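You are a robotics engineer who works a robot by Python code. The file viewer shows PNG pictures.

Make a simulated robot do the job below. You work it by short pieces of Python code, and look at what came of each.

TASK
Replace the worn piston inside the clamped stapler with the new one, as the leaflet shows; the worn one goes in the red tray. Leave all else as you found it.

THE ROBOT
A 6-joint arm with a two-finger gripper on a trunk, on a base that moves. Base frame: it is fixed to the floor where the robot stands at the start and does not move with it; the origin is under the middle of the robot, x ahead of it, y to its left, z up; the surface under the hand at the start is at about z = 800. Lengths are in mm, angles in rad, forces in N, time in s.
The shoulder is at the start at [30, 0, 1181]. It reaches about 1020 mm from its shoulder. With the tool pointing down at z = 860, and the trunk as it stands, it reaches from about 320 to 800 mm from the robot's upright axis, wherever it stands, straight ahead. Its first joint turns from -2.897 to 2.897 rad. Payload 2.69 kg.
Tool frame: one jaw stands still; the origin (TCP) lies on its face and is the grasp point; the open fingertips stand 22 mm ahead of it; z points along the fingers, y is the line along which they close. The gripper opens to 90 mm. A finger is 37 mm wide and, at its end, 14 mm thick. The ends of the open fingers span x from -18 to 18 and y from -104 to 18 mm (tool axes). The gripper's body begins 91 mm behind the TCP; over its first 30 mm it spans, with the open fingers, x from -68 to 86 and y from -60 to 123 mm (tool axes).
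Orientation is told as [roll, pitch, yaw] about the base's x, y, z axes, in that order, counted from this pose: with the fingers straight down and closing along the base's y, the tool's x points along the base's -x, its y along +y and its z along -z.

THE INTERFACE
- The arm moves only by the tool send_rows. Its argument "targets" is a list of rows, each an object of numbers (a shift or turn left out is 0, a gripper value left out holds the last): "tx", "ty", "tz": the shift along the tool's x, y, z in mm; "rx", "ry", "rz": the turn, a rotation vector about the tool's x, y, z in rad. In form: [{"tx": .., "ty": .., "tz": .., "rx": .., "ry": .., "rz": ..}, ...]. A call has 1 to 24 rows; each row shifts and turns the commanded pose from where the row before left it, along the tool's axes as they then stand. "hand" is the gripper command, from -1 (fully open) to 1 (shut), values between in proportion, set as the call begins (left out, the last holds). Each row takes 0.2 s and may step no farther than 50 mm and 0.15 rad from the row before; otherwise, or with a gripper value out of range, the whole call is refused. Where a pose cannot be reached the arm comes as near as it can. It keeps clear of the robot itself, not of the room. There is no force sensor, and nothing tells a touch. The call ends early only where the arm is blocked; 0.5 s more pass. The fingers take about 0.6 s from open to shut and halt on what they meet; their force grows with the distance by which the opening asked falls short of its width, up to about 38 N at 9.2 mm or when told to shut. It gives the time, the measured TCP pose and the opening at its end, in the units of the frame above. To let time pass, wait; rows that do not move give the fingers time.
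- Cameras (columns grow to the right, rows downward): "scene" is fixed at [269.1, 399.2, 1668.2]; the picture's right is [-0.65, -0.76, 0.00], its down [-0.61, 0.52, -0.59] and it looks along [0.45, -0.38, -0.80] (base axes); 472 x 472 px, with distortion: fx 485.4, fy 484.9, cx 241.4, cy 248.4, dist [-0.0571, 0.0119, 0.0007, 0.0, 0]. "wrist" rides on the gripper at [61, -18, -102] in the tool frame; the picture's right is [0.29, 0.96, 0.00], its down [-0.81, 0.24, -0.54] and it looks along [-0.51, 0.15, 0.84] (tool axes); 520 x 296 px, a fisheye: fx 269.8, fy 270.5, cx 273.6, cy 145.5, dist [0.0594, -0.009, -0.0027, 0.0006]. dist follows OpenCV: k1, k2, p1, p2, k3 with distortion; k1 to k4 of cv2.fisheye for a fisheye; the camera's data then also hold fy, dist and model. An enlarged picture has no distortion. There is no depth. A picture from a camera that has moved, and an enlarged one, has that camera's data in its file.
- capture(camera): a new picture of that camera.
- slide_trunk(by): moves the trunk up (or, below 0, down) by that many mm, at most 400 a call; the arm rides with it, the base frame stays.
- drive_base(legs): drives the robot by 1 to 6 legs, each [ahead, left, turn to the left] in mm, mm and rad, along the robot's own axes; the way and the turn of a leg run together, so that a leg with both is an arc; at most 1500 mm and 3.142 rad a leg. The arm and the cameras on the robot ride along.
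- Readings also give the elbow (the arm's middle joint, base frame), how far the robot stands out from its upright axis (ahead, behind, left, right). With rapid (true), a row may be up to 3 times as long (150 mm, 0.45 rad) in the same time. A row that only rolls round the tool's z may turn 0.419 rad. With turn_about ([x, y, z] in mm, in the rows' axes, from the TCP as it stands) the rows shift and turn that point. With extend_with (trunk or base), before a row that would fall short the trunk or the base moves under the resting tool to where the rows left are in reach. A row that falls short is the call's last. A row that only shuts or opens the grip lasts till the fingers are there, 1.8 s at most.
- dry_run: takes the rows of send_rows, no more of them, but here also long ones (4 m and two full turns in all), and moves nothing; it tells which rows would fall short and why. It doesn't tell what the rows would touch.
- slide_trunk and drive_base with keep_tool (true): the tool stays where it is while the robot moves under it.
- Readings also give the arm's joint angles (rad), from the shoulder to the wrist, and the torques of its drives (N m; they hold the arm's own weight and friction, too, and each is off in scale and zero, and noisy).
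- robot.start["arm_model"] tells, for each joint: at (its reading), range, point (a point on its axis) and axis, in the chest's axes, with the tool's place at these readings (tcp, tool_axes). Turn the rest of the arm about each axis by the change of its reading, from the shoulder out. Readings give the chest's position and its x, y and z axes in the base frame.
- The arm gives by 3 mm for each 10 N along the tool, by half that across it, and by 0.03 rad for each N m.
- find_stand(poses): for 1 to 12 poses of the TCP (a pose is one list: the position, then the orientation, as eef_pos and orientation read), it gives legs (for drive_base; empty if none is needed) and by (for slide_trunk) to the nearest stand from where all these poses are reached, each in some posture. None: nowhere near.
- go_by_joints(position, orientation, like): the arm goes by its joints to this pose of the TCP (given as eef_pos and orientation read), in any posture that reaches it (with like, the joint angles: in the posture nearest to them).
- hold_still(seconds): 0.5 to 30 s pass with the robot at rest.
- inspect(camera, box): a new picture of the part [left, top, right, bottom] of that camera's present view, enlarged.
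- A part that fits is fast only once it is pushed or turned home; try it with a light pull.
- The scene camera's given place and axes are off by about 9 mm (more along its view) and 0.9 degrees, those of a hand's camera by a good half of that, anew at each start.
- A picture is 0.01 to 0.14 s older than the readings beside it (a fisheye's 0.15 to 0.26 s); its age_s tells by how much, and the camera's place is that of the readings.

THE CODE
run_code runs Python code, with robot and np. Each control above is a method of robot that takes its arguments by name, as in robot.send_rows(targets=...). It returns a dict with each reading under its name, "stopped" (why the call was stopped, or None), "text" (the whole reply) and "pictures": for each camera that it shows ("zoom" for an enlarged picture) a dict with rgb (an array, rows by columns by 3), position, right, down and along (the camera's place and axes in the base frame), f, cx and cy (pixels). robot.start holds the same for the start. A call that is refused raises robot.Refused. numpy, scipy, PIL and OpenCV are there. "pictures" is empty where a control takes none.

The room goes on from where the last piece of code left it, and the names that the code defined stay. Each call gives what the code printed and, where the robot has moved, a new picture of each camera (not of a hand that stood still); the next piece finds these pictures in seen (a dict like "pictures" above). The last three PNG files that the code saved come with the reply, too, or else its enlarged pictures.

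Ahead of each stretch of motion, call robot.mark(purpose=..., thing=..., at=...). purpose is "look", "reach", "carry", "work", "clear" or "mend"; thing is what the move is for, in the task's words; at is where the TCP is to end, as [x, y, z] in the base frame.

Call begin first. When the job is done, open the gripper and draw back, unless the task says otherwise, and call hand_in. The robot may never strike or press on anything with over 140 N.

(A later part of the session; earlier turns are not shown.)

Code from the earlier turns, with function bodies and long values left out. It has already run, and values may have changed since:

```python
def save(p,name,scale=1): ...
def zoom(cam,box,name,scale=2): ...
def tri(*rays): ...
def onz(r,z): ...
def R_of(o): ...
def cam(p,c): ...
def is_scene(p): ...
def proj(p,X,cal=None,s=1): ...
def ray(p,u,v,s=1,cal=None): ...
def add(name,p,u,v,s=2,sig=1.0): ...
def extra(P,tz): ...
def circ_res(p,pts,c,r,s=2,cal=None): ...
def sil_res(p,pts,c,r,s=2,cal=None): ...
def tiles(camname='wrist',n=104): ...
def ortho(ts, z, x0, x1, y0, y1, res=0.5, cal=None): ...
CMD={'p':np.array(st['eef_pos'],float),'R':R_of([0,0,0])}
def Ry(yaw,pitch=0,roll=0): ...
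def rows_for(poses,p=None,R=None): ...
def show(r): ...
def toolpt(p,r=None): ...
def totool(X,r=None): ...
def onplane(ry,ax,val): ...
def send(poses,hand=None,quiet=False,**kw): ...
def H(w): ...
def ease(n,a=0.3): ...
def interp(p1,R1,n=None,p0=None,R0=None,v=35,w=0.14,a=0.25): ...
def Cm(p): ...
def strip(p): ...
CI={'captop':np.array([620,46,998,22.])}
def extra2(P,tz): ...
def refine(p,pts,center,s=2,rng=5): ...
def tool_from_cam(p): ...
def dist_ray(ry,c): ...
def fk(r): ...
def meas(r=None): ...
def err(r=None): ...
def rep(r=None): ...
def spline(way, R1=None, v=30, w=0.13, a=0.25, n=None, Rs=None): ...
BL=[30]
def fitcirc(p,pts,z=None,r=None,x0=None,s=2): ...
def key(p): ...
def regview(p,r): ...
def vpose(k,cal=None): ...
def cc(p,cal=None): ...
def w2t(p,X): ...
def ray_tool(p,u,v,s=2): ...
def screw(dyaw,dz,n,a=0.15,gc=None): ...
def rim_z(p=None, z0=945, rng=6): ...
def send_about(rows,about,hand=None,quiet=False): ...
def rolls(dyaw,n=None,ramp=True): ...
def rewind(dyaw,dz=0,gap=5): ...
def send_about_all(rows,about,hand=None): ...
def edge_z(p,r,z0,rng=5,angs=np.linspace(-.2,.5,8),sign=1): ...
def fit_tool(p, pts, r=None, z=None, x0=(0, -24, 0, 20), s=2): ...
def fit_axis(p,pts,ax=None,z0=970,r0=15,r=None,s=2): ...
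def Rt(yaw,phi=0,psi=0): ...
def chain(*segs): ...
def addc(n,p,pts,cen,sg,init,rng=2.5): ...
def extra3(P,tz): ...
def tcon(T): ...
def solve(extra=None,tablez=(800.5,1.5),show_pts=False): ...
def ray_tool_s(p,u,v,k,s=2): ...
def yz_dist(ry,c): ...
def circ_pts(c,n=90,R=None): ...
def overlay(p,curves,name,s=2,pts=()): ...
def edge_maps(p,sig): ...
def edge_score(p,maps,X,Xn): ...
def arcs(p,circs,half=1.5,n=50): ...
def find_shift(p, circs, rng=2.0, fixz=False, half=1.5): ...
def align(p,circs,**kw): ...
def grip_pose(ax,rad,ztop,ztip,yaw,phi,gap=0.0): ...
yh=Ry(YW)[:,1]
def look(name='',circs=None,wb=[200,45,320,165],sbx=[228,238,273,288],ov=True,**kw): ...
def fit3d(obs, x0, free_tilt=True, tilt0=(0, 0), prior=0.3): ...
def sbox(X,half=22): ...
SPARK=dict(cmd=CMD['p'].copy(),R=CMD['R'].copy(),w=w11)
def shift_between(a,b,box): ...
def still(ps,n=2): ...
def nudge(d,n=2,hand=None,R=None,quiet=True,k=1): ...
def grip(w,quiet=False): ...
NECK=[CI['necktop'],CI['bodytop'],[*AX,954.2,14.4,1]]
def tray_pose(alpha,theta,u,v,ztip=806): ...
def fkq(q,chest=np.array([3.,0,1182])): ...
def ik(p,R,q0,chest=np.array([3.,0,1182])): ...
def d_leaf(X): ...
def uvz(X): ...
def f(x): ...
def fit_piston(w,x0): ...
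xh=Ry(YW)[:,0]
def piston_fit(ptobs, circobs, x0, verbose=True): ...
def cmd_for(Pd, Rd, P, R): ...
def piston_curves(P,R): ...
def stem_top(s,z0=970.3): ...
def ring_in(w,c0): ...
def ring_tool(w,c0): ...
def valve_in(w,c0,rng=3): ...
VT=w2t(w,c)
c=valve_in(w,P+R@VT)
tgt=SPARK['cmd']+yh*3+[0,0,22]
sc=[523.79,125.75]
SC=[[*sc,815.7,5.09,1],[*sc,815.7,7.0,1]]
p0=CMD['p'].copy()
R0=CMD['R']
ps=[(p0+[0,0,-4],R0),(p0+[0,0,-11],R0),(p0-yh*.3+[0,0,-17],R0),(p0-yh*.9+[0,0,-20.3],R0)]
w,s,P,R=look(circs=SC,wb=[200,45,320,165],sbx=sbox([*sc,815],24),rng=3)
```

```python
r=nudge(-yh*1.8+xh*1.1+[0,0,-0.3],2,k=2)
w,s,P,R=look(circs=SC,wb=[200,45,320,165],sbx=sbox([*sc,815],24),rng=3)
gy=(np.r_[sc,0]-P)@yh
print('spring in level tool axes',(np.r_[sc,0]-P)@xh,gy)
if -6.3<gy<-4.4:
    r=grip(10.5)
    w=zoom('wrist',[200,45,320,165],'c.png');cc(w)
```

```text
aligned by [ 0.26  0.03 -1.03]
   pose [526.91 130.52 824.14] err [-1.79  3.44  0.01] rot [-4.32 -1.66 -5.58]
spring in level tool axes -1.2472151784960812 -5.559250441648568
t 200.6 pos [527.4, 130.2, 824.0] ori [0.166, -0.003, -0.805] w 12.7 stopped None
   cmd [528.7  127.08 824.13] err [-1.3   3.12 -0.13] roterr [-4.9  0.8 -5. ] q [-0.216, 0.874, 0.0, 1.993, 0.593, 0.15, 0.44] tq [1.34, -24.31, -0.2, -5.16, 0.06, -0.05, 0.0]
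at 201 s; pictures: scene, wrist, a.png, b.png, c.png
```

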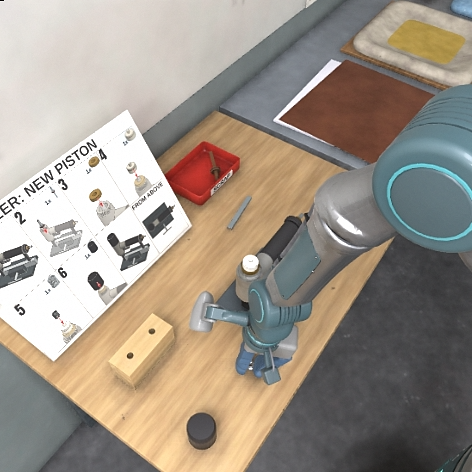

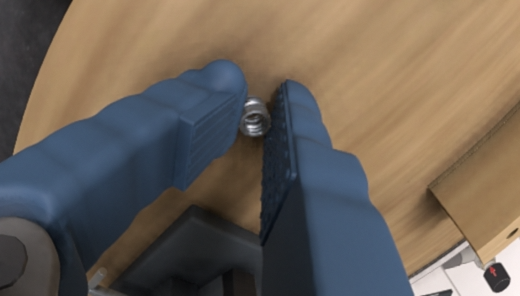

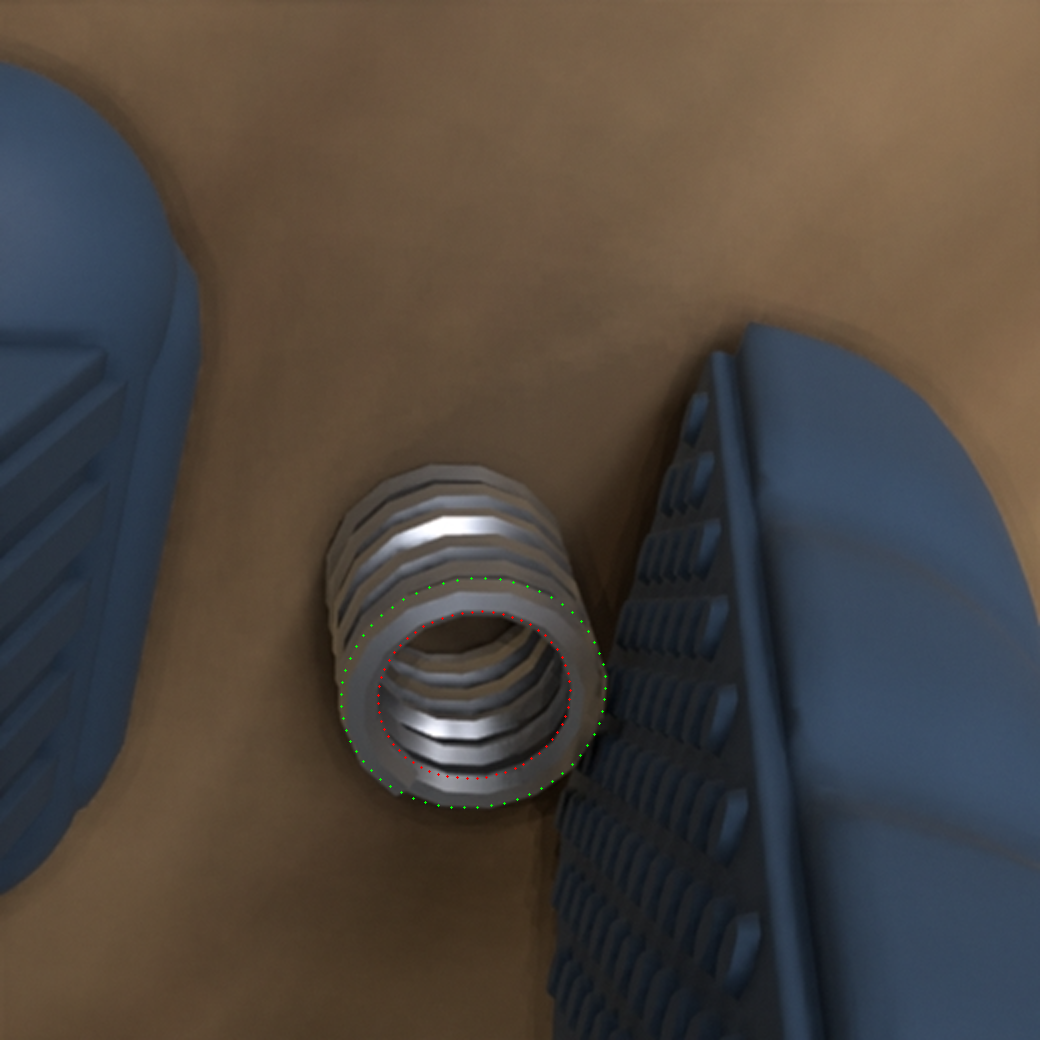

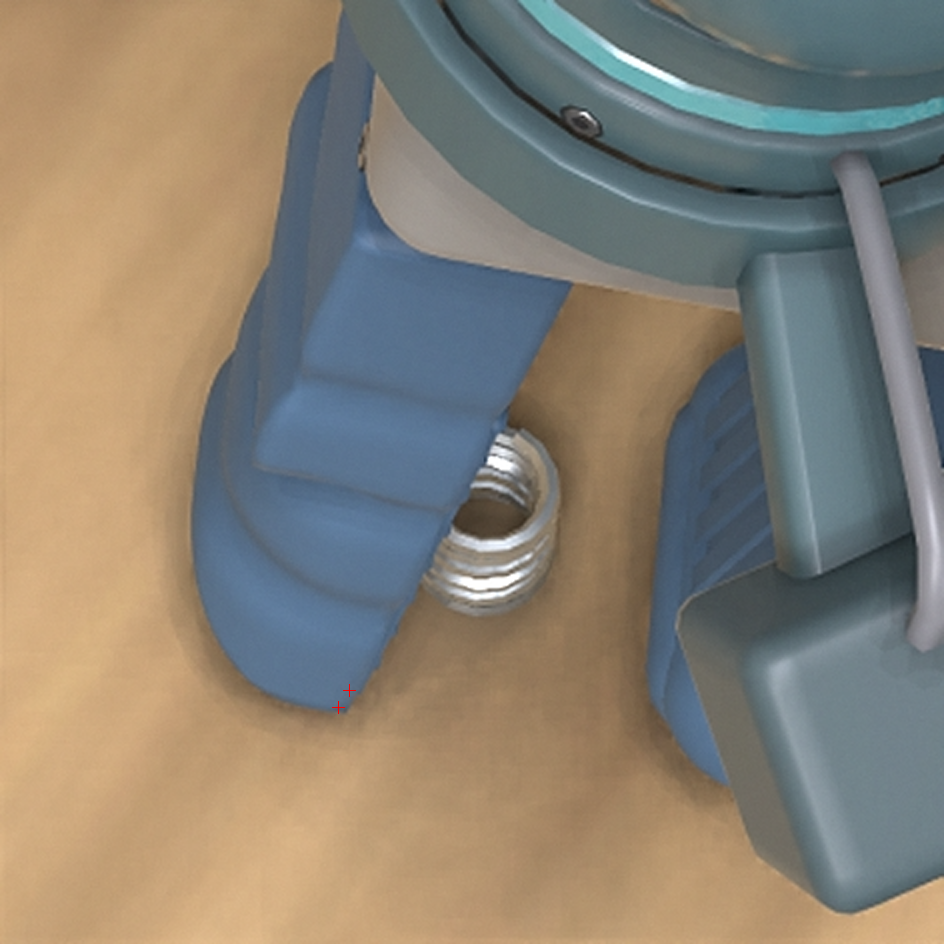

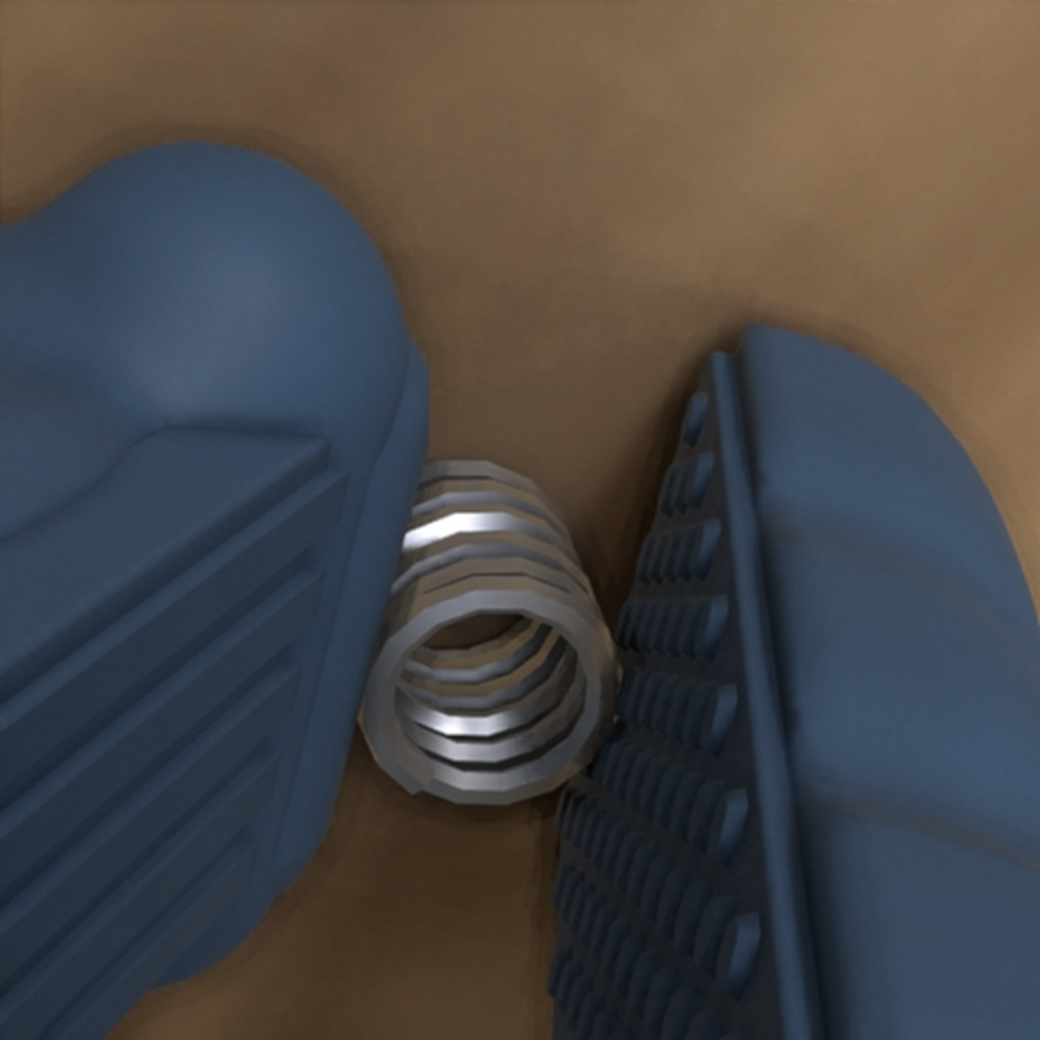

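```python
s=zoom('scene',[228,238,273,288],'b.png')
def valve_at(s,c0,rng=2):
    x,y=c0[:2]
    return np.r_[x,y,976.5]+find_shift(s,[[x,y,976.5,12.96],[x,y,975.5,14.0,1],[x,y,962.4,14.0]],rng=rng,fixz=True)
vv=valve_at(s,[622.9,49.7]);print(vv)
overlay(s,[circ_pts([*vv,12.96],30),circ_pts([vv[0],vv[1],962.4,14],30),circ_pts([vv[0],vv[1],982.5,2.7],20)],'c.png')
def spring_in(w,c0,rng=2.5):
    c0=np.array(c0,float);return c0+find_shift(w,[[*c0,5.09,1],[*c0,7.0,1]],rng=rng)
cc(w);P,R=vpose(key(w));c=spring_in(w,P+xh*-1.2-yh*4.9+[0,0,-8.4]);ST=w2t(w,c);print(c,ST)
overlay(w,[circ_pts([*c,5.09]),circ_pts([*c,7]),circ_pts([*(c-yh*.8-[0,0,15]),7])],'a.png')
```

```text
[622.77  49.74 976.5 ]
[524.61 126.04 815.63] [-1.15 -6.04  8.01]
at 201 s; pictures: b.png, c.png, a.png
```

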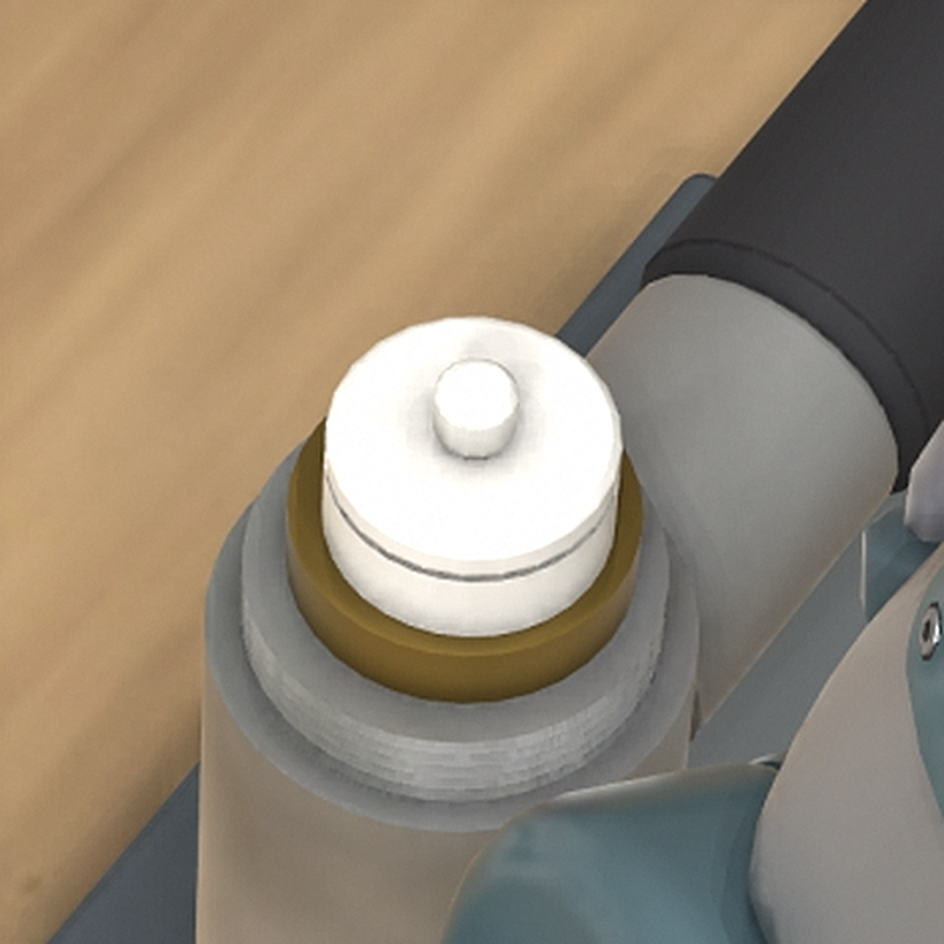

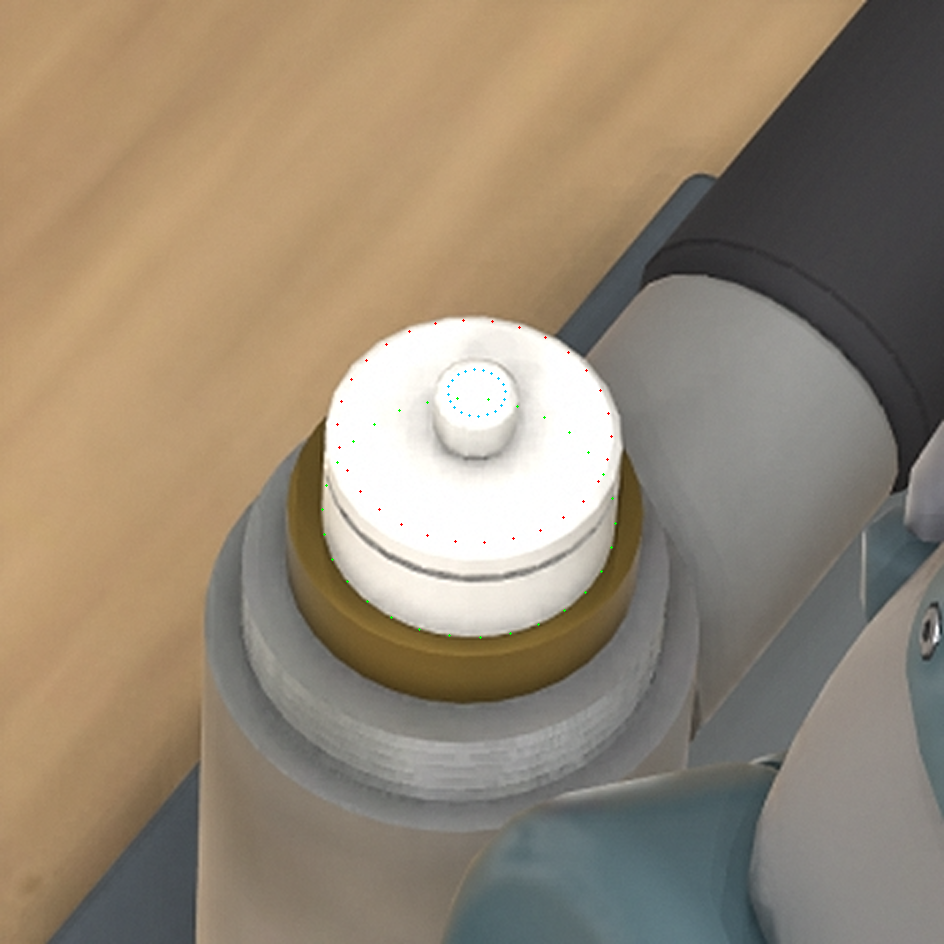

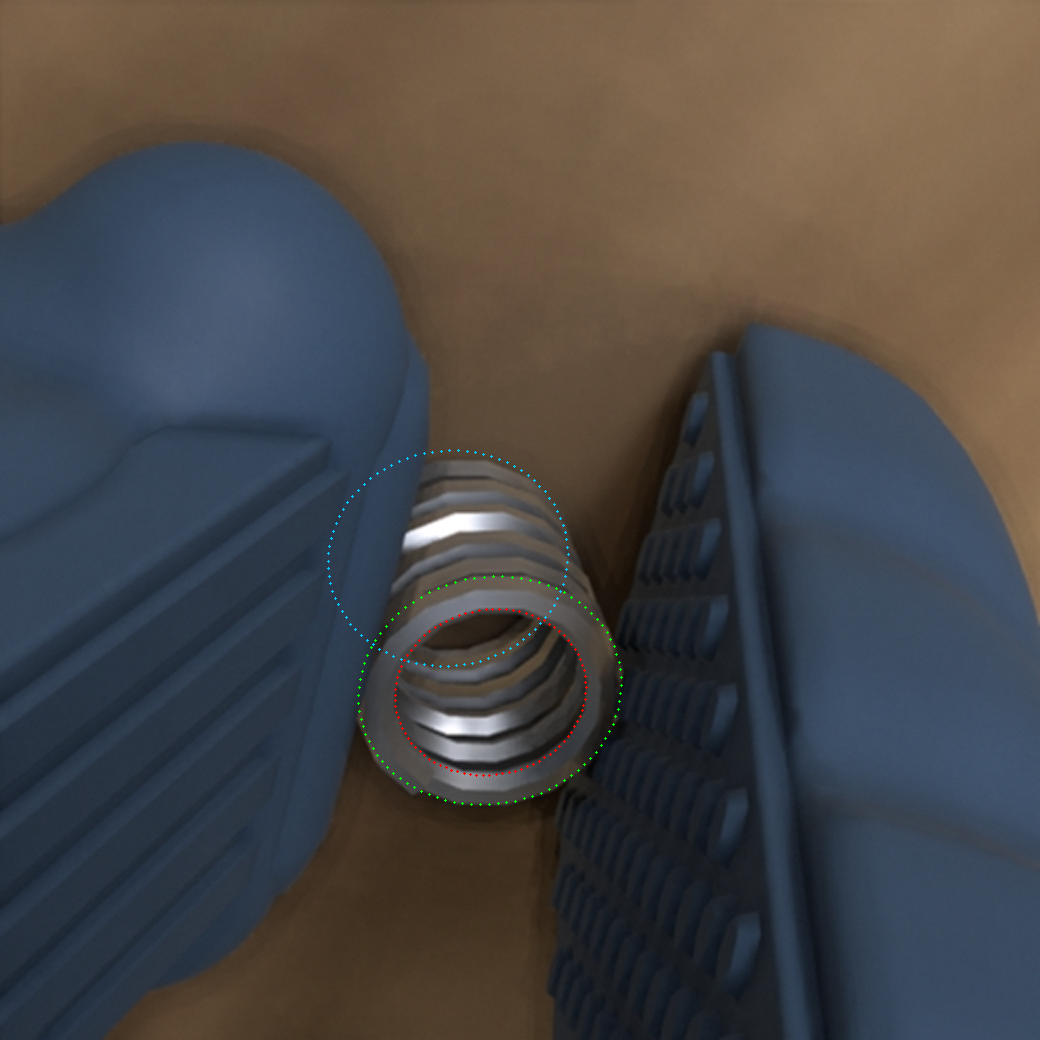

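```python
R0=CMD['R'];e=np.array([-2.3,2.0,0.7])
tcp=np.array([623.15,50.1,1001.8])-R0@ST;tgt=tcp-e;print(tcp,tgt)
robot.mark(purpose='carry',thing='spring',at=[float(x) for x in tcp+[0,0,-10.3]])
BL[0]=45
p0=CMD['p'].copy()
ps=spline([p0+[0,0,80],np.r_[p0[:2]+[14,-10],1030],np.r_[tgt[:2],1030],tgt],v=38)
print(len(ps),[np.round(p[0]).tolist() for p in ps])
print(robot.dry_run(targets=rows_for(ps))['text'])
r=send(still(ps,2))
VV=[[vv[0],vv[1],976.5,12.96],[vv[0],vv[1],962.4,14.0],[623.67,49.39,954.2,17]]+NECK[:2]
w,s,P,R=look(circs=VV,wb=[200,30,320,150],ov=False)
c=spring_in(w,P+R@ST);print(c,w2t(w,c))
overlay(w,[circ_pts([*c,5.09]),circ_pts([*(c-yh*.5-[0,0,15]),7])]+[circ_pts(q) for q in VV],'a.png')
overlay(s,[circ_pts([*c,5.09],20),circ_pts([*(c-yh*.5-[0,0,15]),7],20),circ_pts([vv[0],vv[1],982.5,2.7],20)],'b.png')
```

```text
[ 625.65   54.13 1010.72] [ 627.95   52.13 1010.02]
12 [[529.0, 127.0, 830.0], [529.0, 127.0, 848.0], [529.0, 127.0, 877.0], [530.0, 126.0, 912.0], [533.0, 124.0, 947.0], [537.0, 121.0, 981.0], [547.0, 114.0, 1014.0], [571.0, 95.0, 1029.0], [599.0, 74.0, 1030.0], [622.0, 57.0, 1030.0], [628.0, 52.0, 1016.0], [628.0, 52.0, 1010.0]]
every row is in reach
t 203.6 pos [626.9, 54.3, 1011.0] ori [0.166, -0.003, -0.805] w 12.7 stopped None
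   cmd [ 627.95   52.13 1010.02] err [-1.05  2.17  0.98] roterr [-4.9  0.8 -5. ] q [-0.047, 0.632, 0.0, 1.728, 0.178, 0.658, 0.717] tq [1.28, -24.81, -0.07, -9.29, 0.05, -0.21, 0.06]
   aligned by [ 0.36  0.35 -1.78]
   pose [ 626.84   54.47 1009.09] err [-1.11  2.33 -0.92] rot [-4.03  0.23 -5.68]
[624.59  50.3  999.58] [-1.42 -6.03  8.64]
at 204 s; pictures: scene, wrist, a.png, b.png
```

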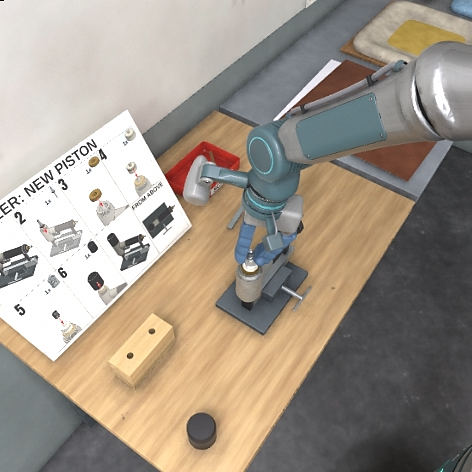

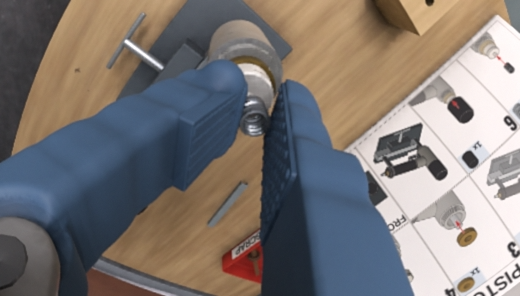

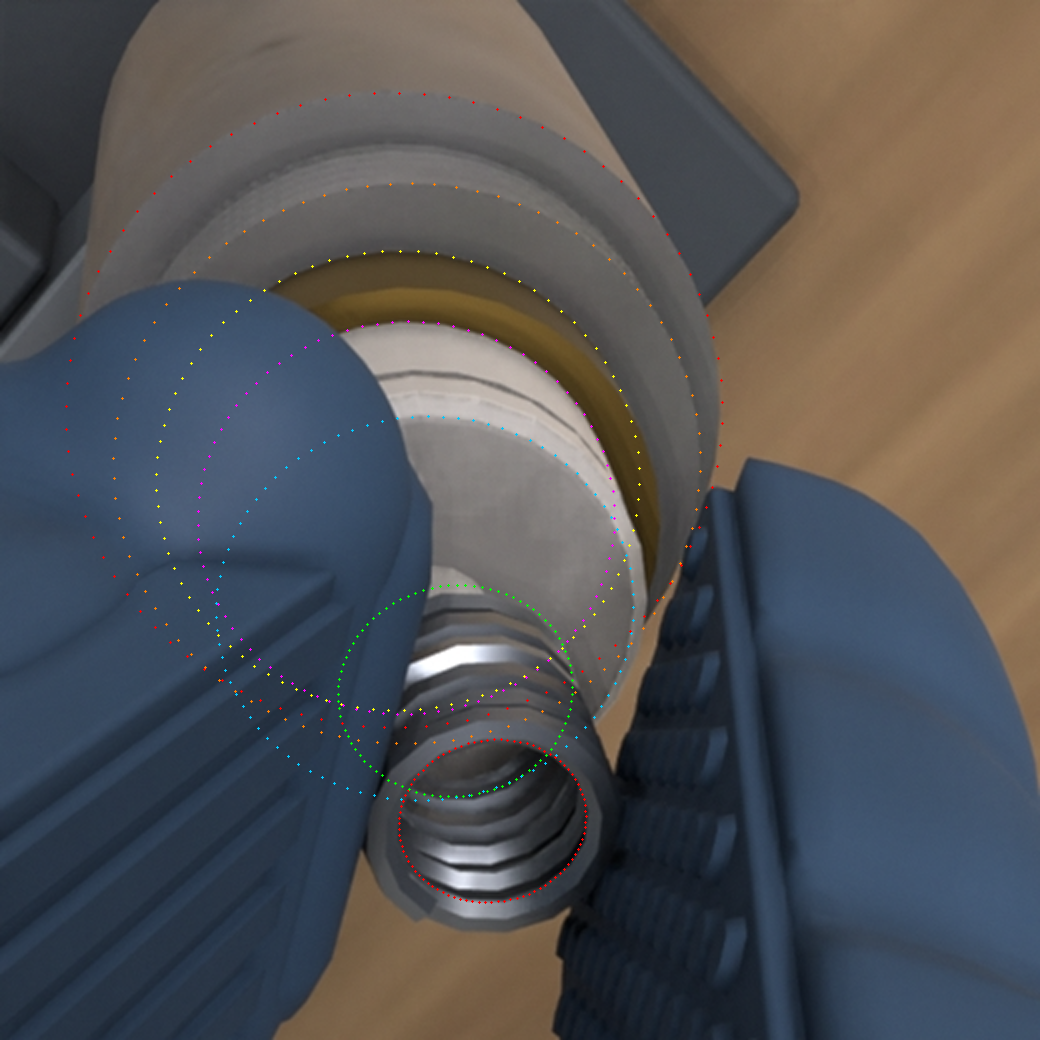

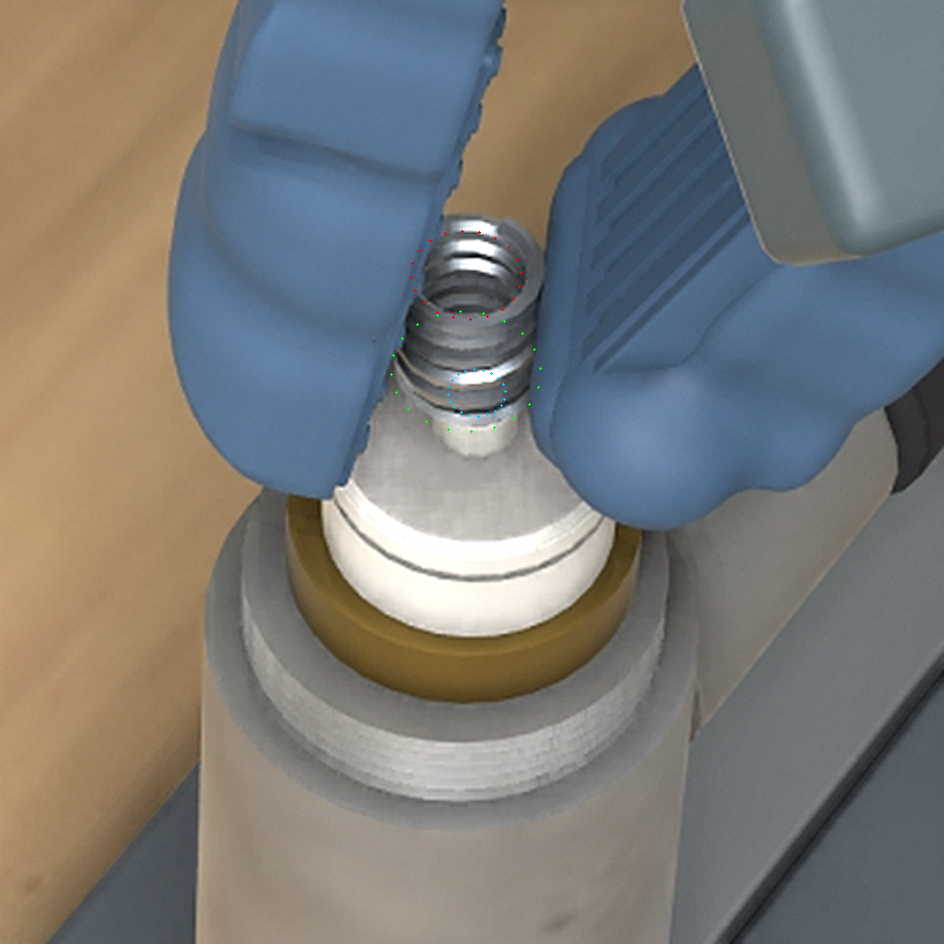

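```python
p0=CMD['p'].copy();R0=CMD['R'];d=-yh*1.0+xh*.2
ps=[(p0+d*.7+[0,0,-0.8],R0)]+[(p0+d+[0,0,-z],R0) for z in (2.2,4.2,6.4,8.4,9.8,10.4)]
r=send(still(ps,2))
w,s,P,R=look(circs=VV,wb=[200,30,320,150],ov=False)
c=spring_in(w,P+R@ST);print(c,w2t(w,c))
overlay(w,[circ_pts([*c,5.09]),circ_pts([*(c-yh*.5-[0,0,15]),7])]+[circ_pts(q) for q in VV],'a.png')
overlay(s,[circ_pts([vv[0],vv[1],991.5,5.09],20),circ_pts([vv[0],vv[1],976.5,7],20),circ_pts([*vv,12.96],30)],'b.png')
```

```text
t 205.5 pos [624.4, 53.3, 1001.5] ori [0.166, -0.003, -0.805] w 12.7 stopped None
   cmd [627.09  51.58 999.62] err [-2.69  1.72  1.88] roterr [-4.9  0.8 -5. ] q [-0.047, 0.646, 0.0, 1.733, 0.182, 0.639, 0.712] tq [1.38, -22.83, -0.04, -9.17, 0.05, -0.19, 0.03]
   aligned by [ 0.92  1.29 -1.45]
   pose [ 625.21   54.05 1000.05] err [-1.88  2.47  0.44] rot [-4.89  0.   -6.2 ]
[622.88  49.9  990.72] [-1.35 -6.04  8.45]
at 206 s; pictures: scene, wrist, a.png, b.png
```

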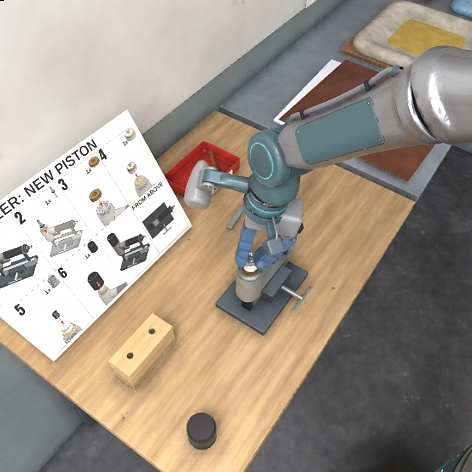

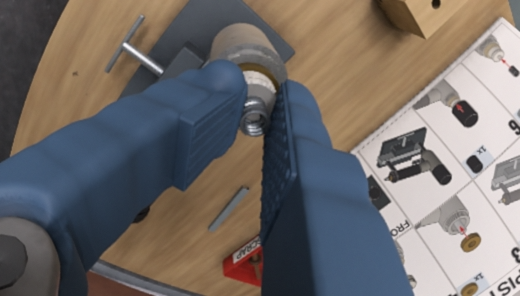

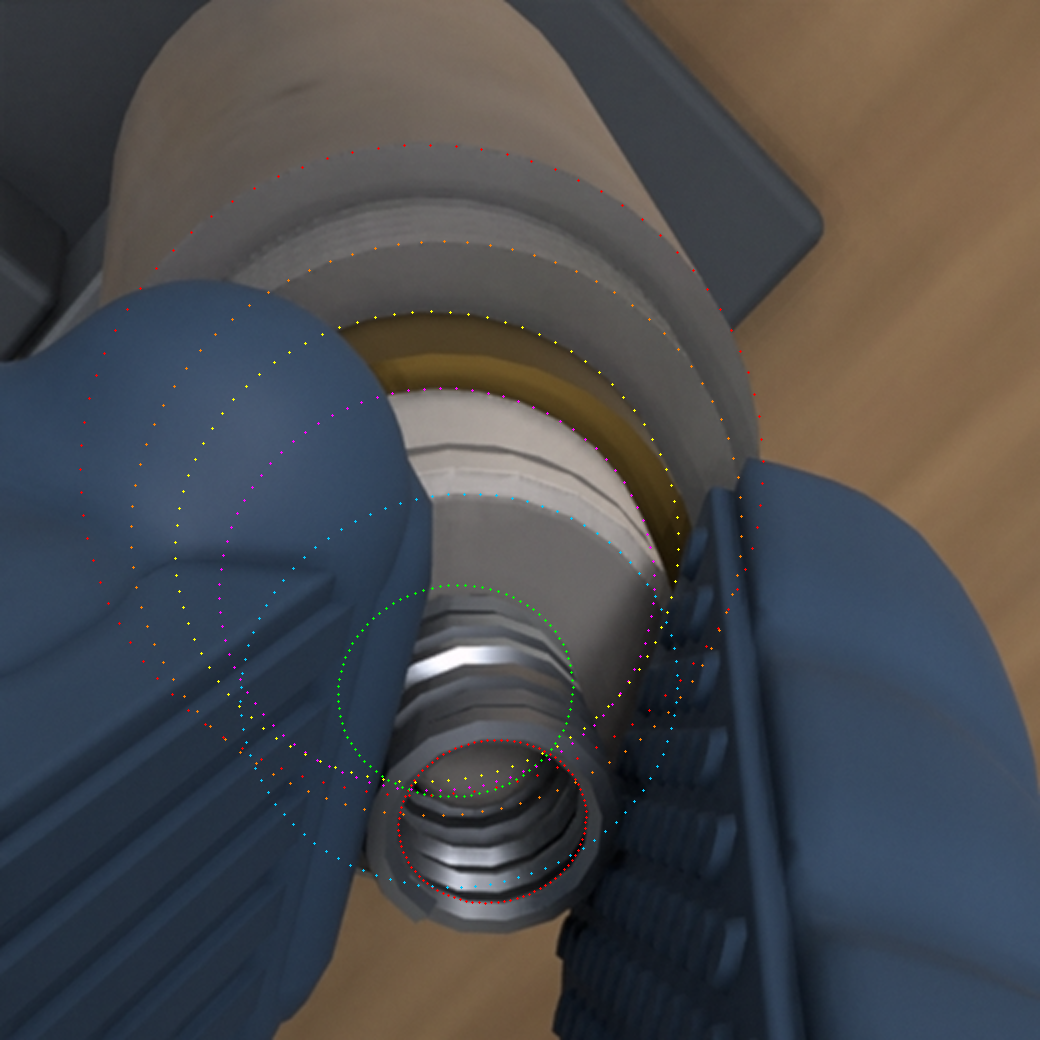

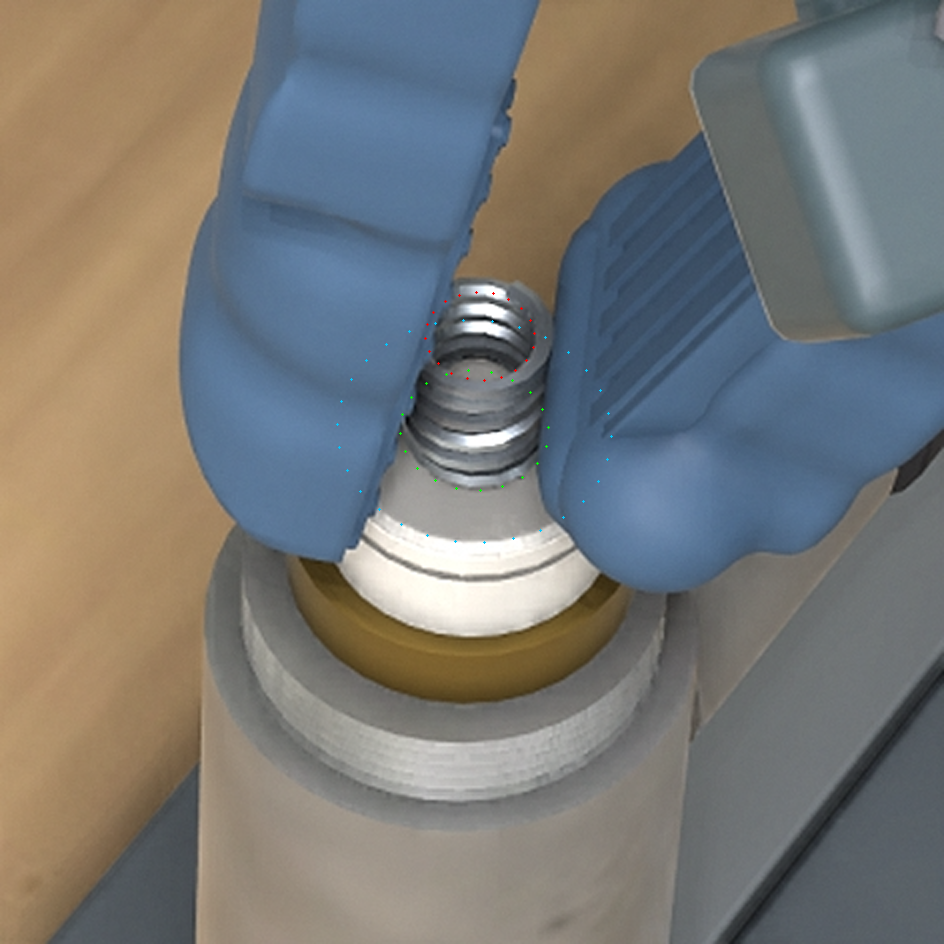

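```python
p0=CMD['p'].copy();R0=CMD['R']
robot.mark(purpose='clear',thing='spring',at=[float(x) for x in p0+yh*3.5+[0,0,32]])
ps=[(p0+yh*.6+[0,0,0.3],R0),(p0+yh*1.2+[0,0,1.0],R0),(p0+yh*2.5+[0,0,2.0],R0),(p0+yh*3.5+[0,0,5],R0),(p0+yh*3.5+[0,0,16],R0),(p0+yh*3.5+[0,0,32],R0)]
r=send(still(ps,1),hand=H(28))
w=zoom('wrist',[180,30,320,170],'a.png')
s=zoom('scene',[228,238,273,288],'b.png');overlay(s,[circ_pts([vv[0],vv[1],991.5,5.09],20),circ_pts([vv[0],vv[1],976.5,7],20),circ_pts([*vv,12.96],30)],'b.png')
print(valve_at(s,vv),np.r_[vv[:2],991.5]+find_shift(s,[[vv[0],vv[1],991.5,5.09,1],[vv[0],vv[1],991.5,7,1]],fixz=True))
s2=zoom('scene',sbox([481,274,830],30),'c.png')
cp=np.array([481.5,274,0])+find_shift(s2,[[481.5,274,853.5,22.3,1],[481.5,274,800.7,25.45]],rng=4,fixz=True);print(cp)
overlay(s2,[circ_pts([*cp[:2],853.5,22.3],40),circ_pts([*cp[:2],800.7,25.45],40)],'c.png')
```

```text
t 207.7 pos [625.7, 56.6, 1032.1] ori [0.165, -0.001, -0.805] w 28.0 stopped None
   cmd [ 629.6    54.02 1031.62] err [-3.9   2.58  0.48] roterr [-4.2  2.9 -5. ] q [-0.052, 0.6, 0.0, 1.712, 0.166, 0.703, 0.737] tq [1.8, -23.94, -0.11, -9.99, 0.15, -0.07, 0.01]
[622.82  49.68 976.5 ] [622.03  49.28 991.5 ]
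[479.92 274.5    0.  ]
at 208 s; pictures: scene, wrist, a.png, b.png, c.png
```

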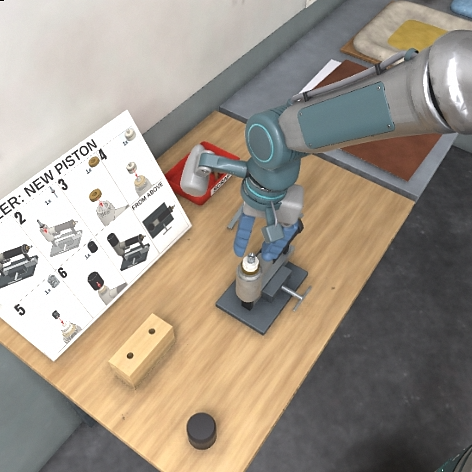

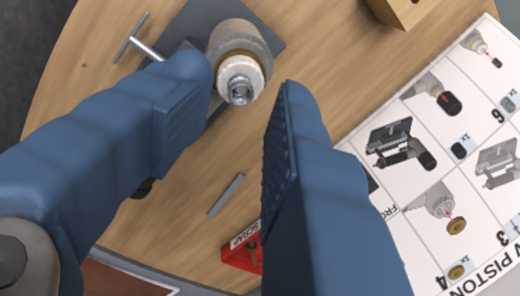

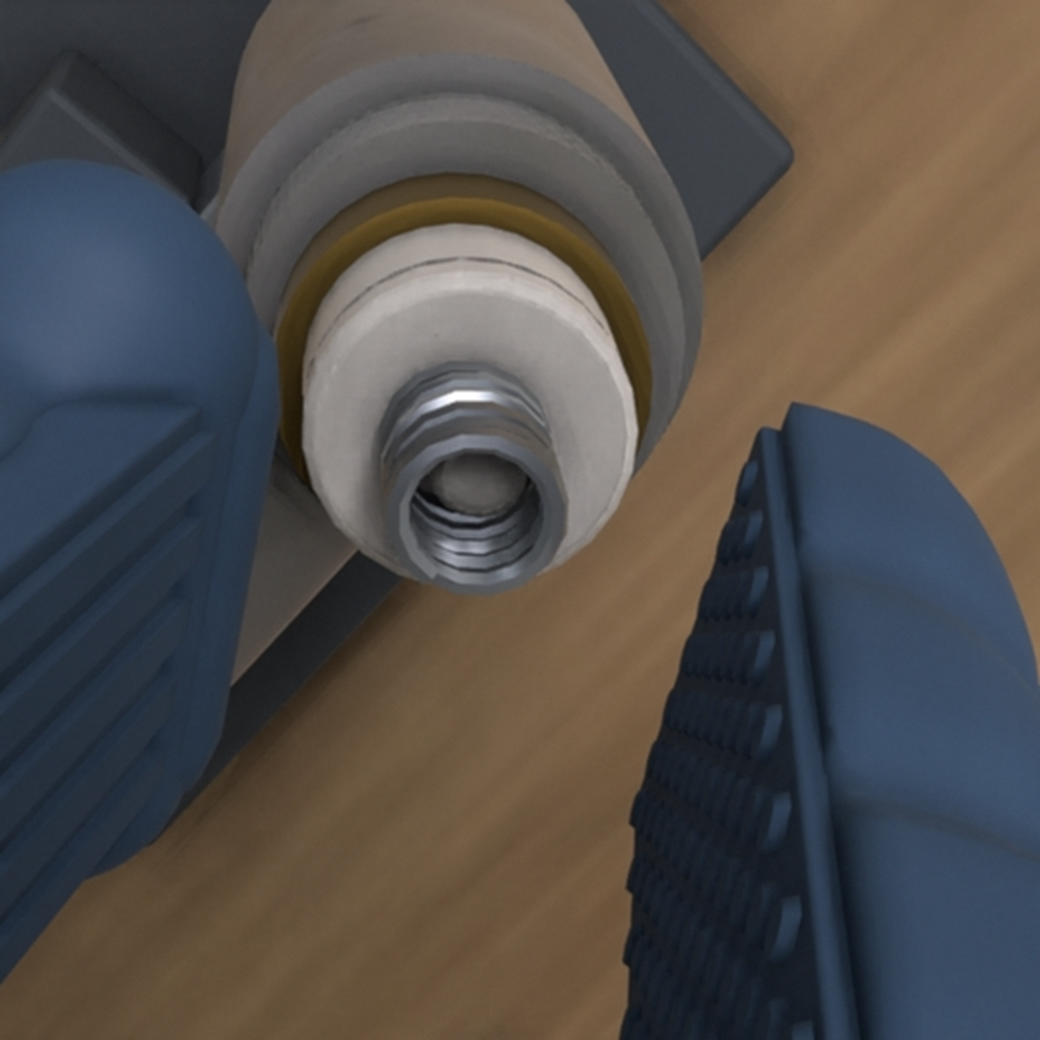

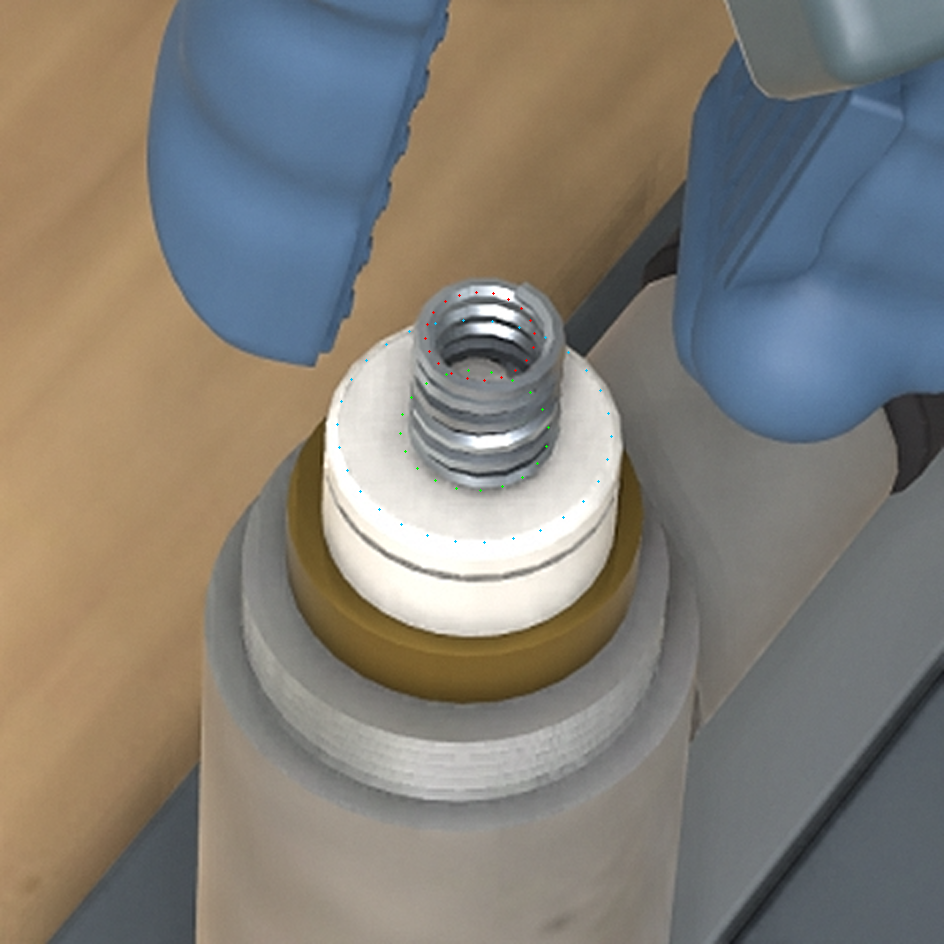

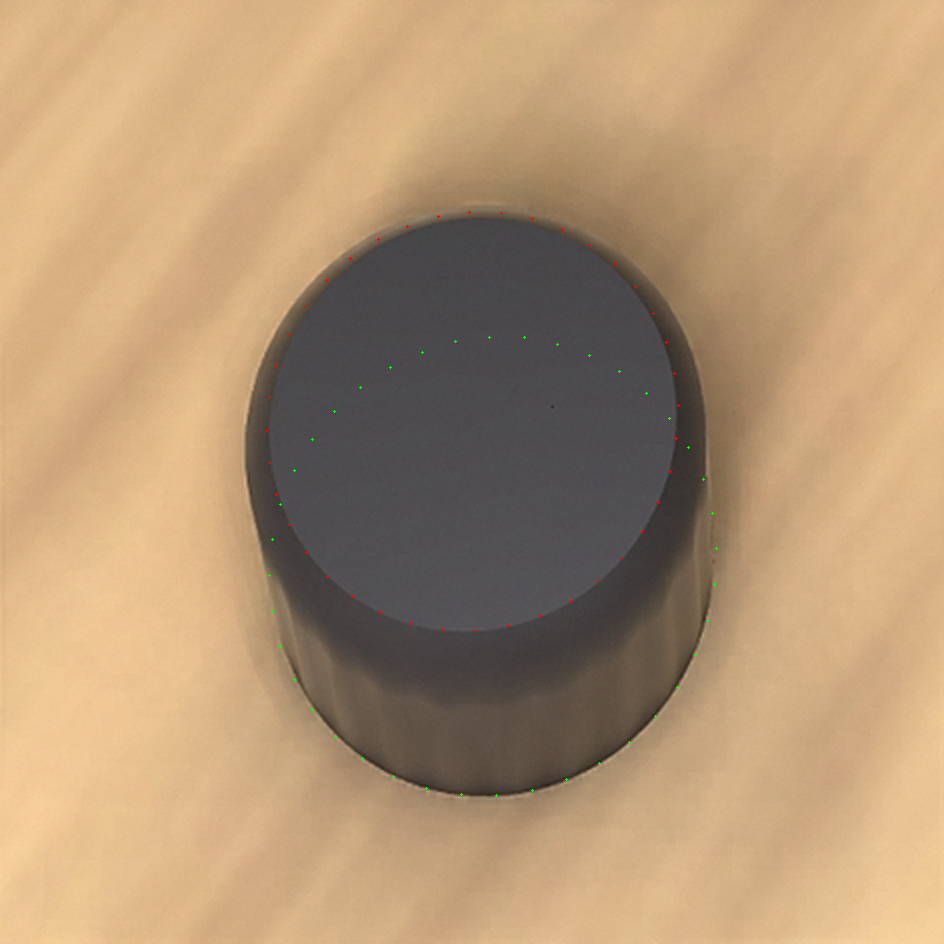

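```python
CY=1.0;Rc=Ry(CY);cap0=np.array([481.0,274.3])
tgt=np.r_[cap0,886]-Rc@np.array([0,-30.0,0])-np.array([-1.5,2.5,0])
print(tgt)
robot.mark(purpose='reach',thing='cap',at=[float(x) for x in np.r_[tgt[:2],830]])
BL[0]=60
ps=spline([CMD['p']+[-70,95,6],tgt+[0,0,70],tgt],R1=Rc,v=42,w=0.148,a=0.2)
print(len(ps),[np.round(p[0]).tolist() for p in ps])
print(robot.dry_run(targets=rows_for(ps))['text'])
r=send(still(ps,2),hand=H(65))
CC=[[*cap0,853.5,22.3,1],[*cap0,800.7,25.45]]
w=zoom('wrist',[130,10,350,230],'a.png');cc(w);P,R=vpose(key(w))
c=np.r_[cap0,853.5]+find_shift(w,CC,rng=4);print(c,w2t(w,c),P,P-CMD['p'])
overlay(w,[circ_pts([*c,22.3]),circ_pts([c[0],c[1],c[2]-52.8,25.45])],'a.png')
```

```text
[457.26 288.01 886.  ]
16 [[627.0, 58.0, 1032.0], [619.0, 69.0, 1033.0], [606.0, 87.0, 1034.0], [588.0, 110.0, 1035.0], [571.0, 133.0, 1033.0], [555.0, 156.0, 1028.0], [538.0, 178.0, 1020.0], [523.0, 199.0, 1008.0], [507.0, 220.0, 996.0], [492.0, 241.0, 983.0], [476.0, 262.0, 971.0], [463.0, 280.0, 953.0], [457.0, 288.0, 927.0], [457.0, 288.0, 904.0], [457.0, 288.0, 891.0], [457.0, 288.0, 886.0]]
every row is in reach
t 211.4 pos [457.4, 291.0, 887.6] ori [0.002, -0.001, 0.991] w 64.7 stopped None
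   cmd [457.26 288.01 886.  ] err [0.14 2.99 1.6 ] roterr [ 1.9  1.1 -9. ] q [-0.597, 0.77, 0.0, 1.909, 0.007, 0.459, -0.401] tq [1.11, -23.99, -0.18, -7.02, -0.11, 0.14, 0.02]
[481.19 273.49 852.29] [  1.57 -29.42  35.49] [457.48 290.85 887.83] [0.23 2.84 1.83]
at 211 s; pictures: scene, wrist, a.png
```

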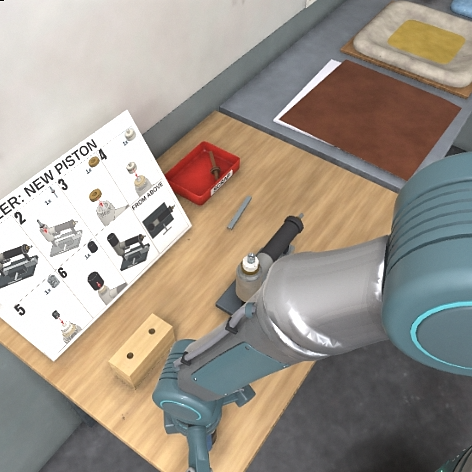

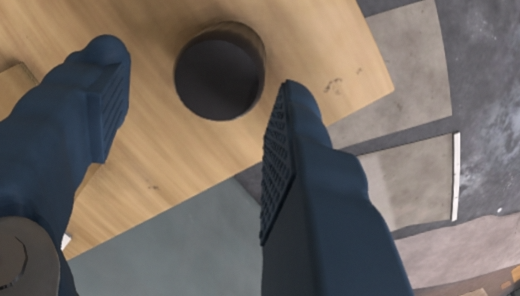

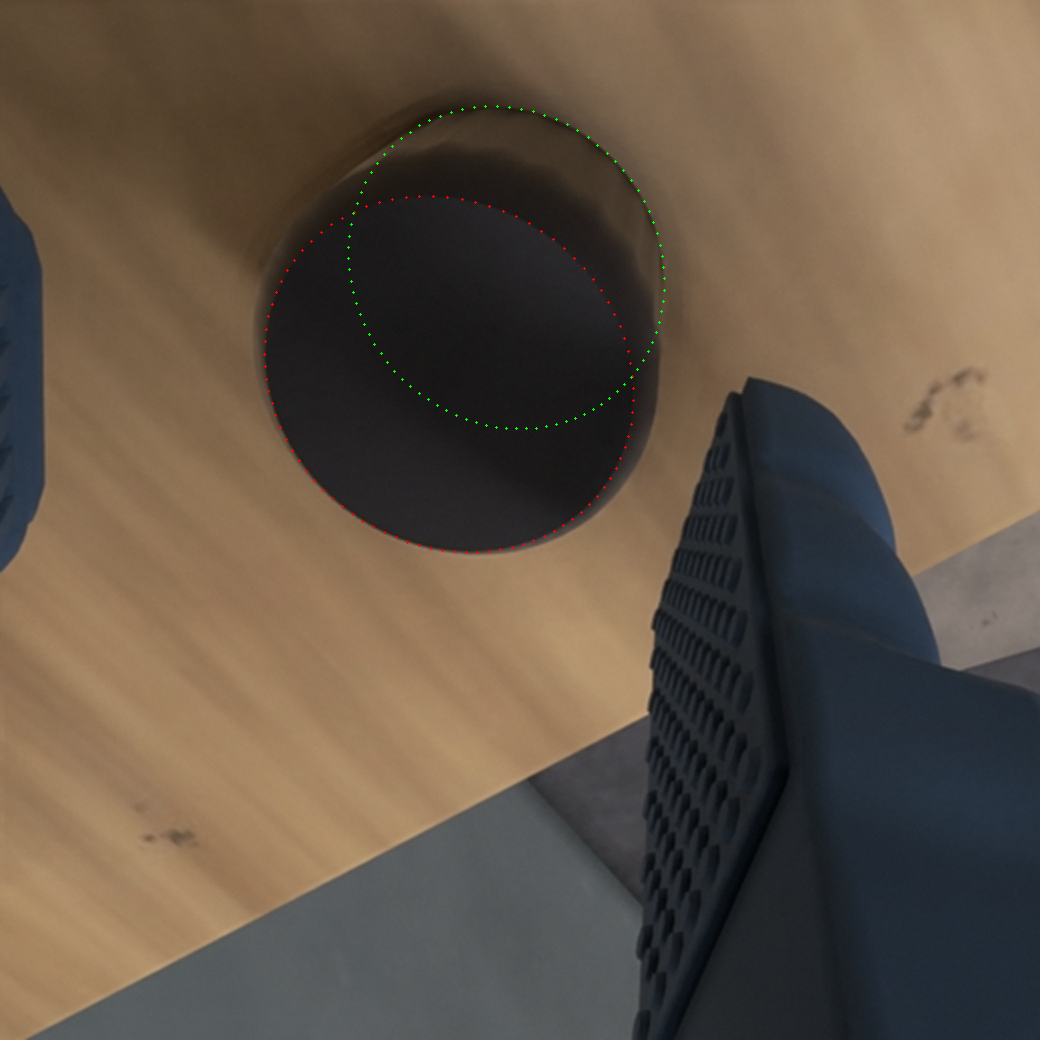

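```python
p0=CMD['p'].copy();R0=CMD['R']
T=lambda x,y,z:(p0+R0@np.array([x,y,z],float),R0)
ps=[T(.3,0,6),T(.7,0,20),T(1,0,36),T(1,-.6,49),T(1,-2.2,55.5),T(1,-3.8,57)]
r=send(still(ps,2))
w=zoom('wrist',[130,30,350,250],'a.png');cc(w);P,R=vpose(key(w))
def cap_in(w,c0,rng=3):
    x,y,z=c0;return np.array(c0,float)+find_shift(w,[[x,y,z,22.3,1],[x,y,z-52.8,25.45]],rng=rng)
c=cap_in(w,c);print(c,w2t(w,c),P,P-CMD['p'])
overlay(w,[circ_pts([*c,22.3]),circ_pts([c[0],c[1],c[2]-52.8,25.45])],'a.png')
```

```text
t 213.1 pos [459.9, 288.6, 830.0] ori [0.004, -0.001, 0.991] w 64.7 stopped None
   cmd [459.91 285.11 829.  ] err [-0.01  3.49  1.  ] roterr [ 3.   2.8 -9. ] q [-0.59, 0.894, 0.0, 1.874, 0.007, 0.37, -0.408] tq [1.56, -25.58, 0.01, -6.05, -0.14, 0.05, 0.13]
[481.38 273.09 853.38] [  1.51 -25.89 -22.97] [460.5  288.58 830.48] [0.59 3.47 1.48]
at 213 s; pictures: scene, wrist, a.png
```

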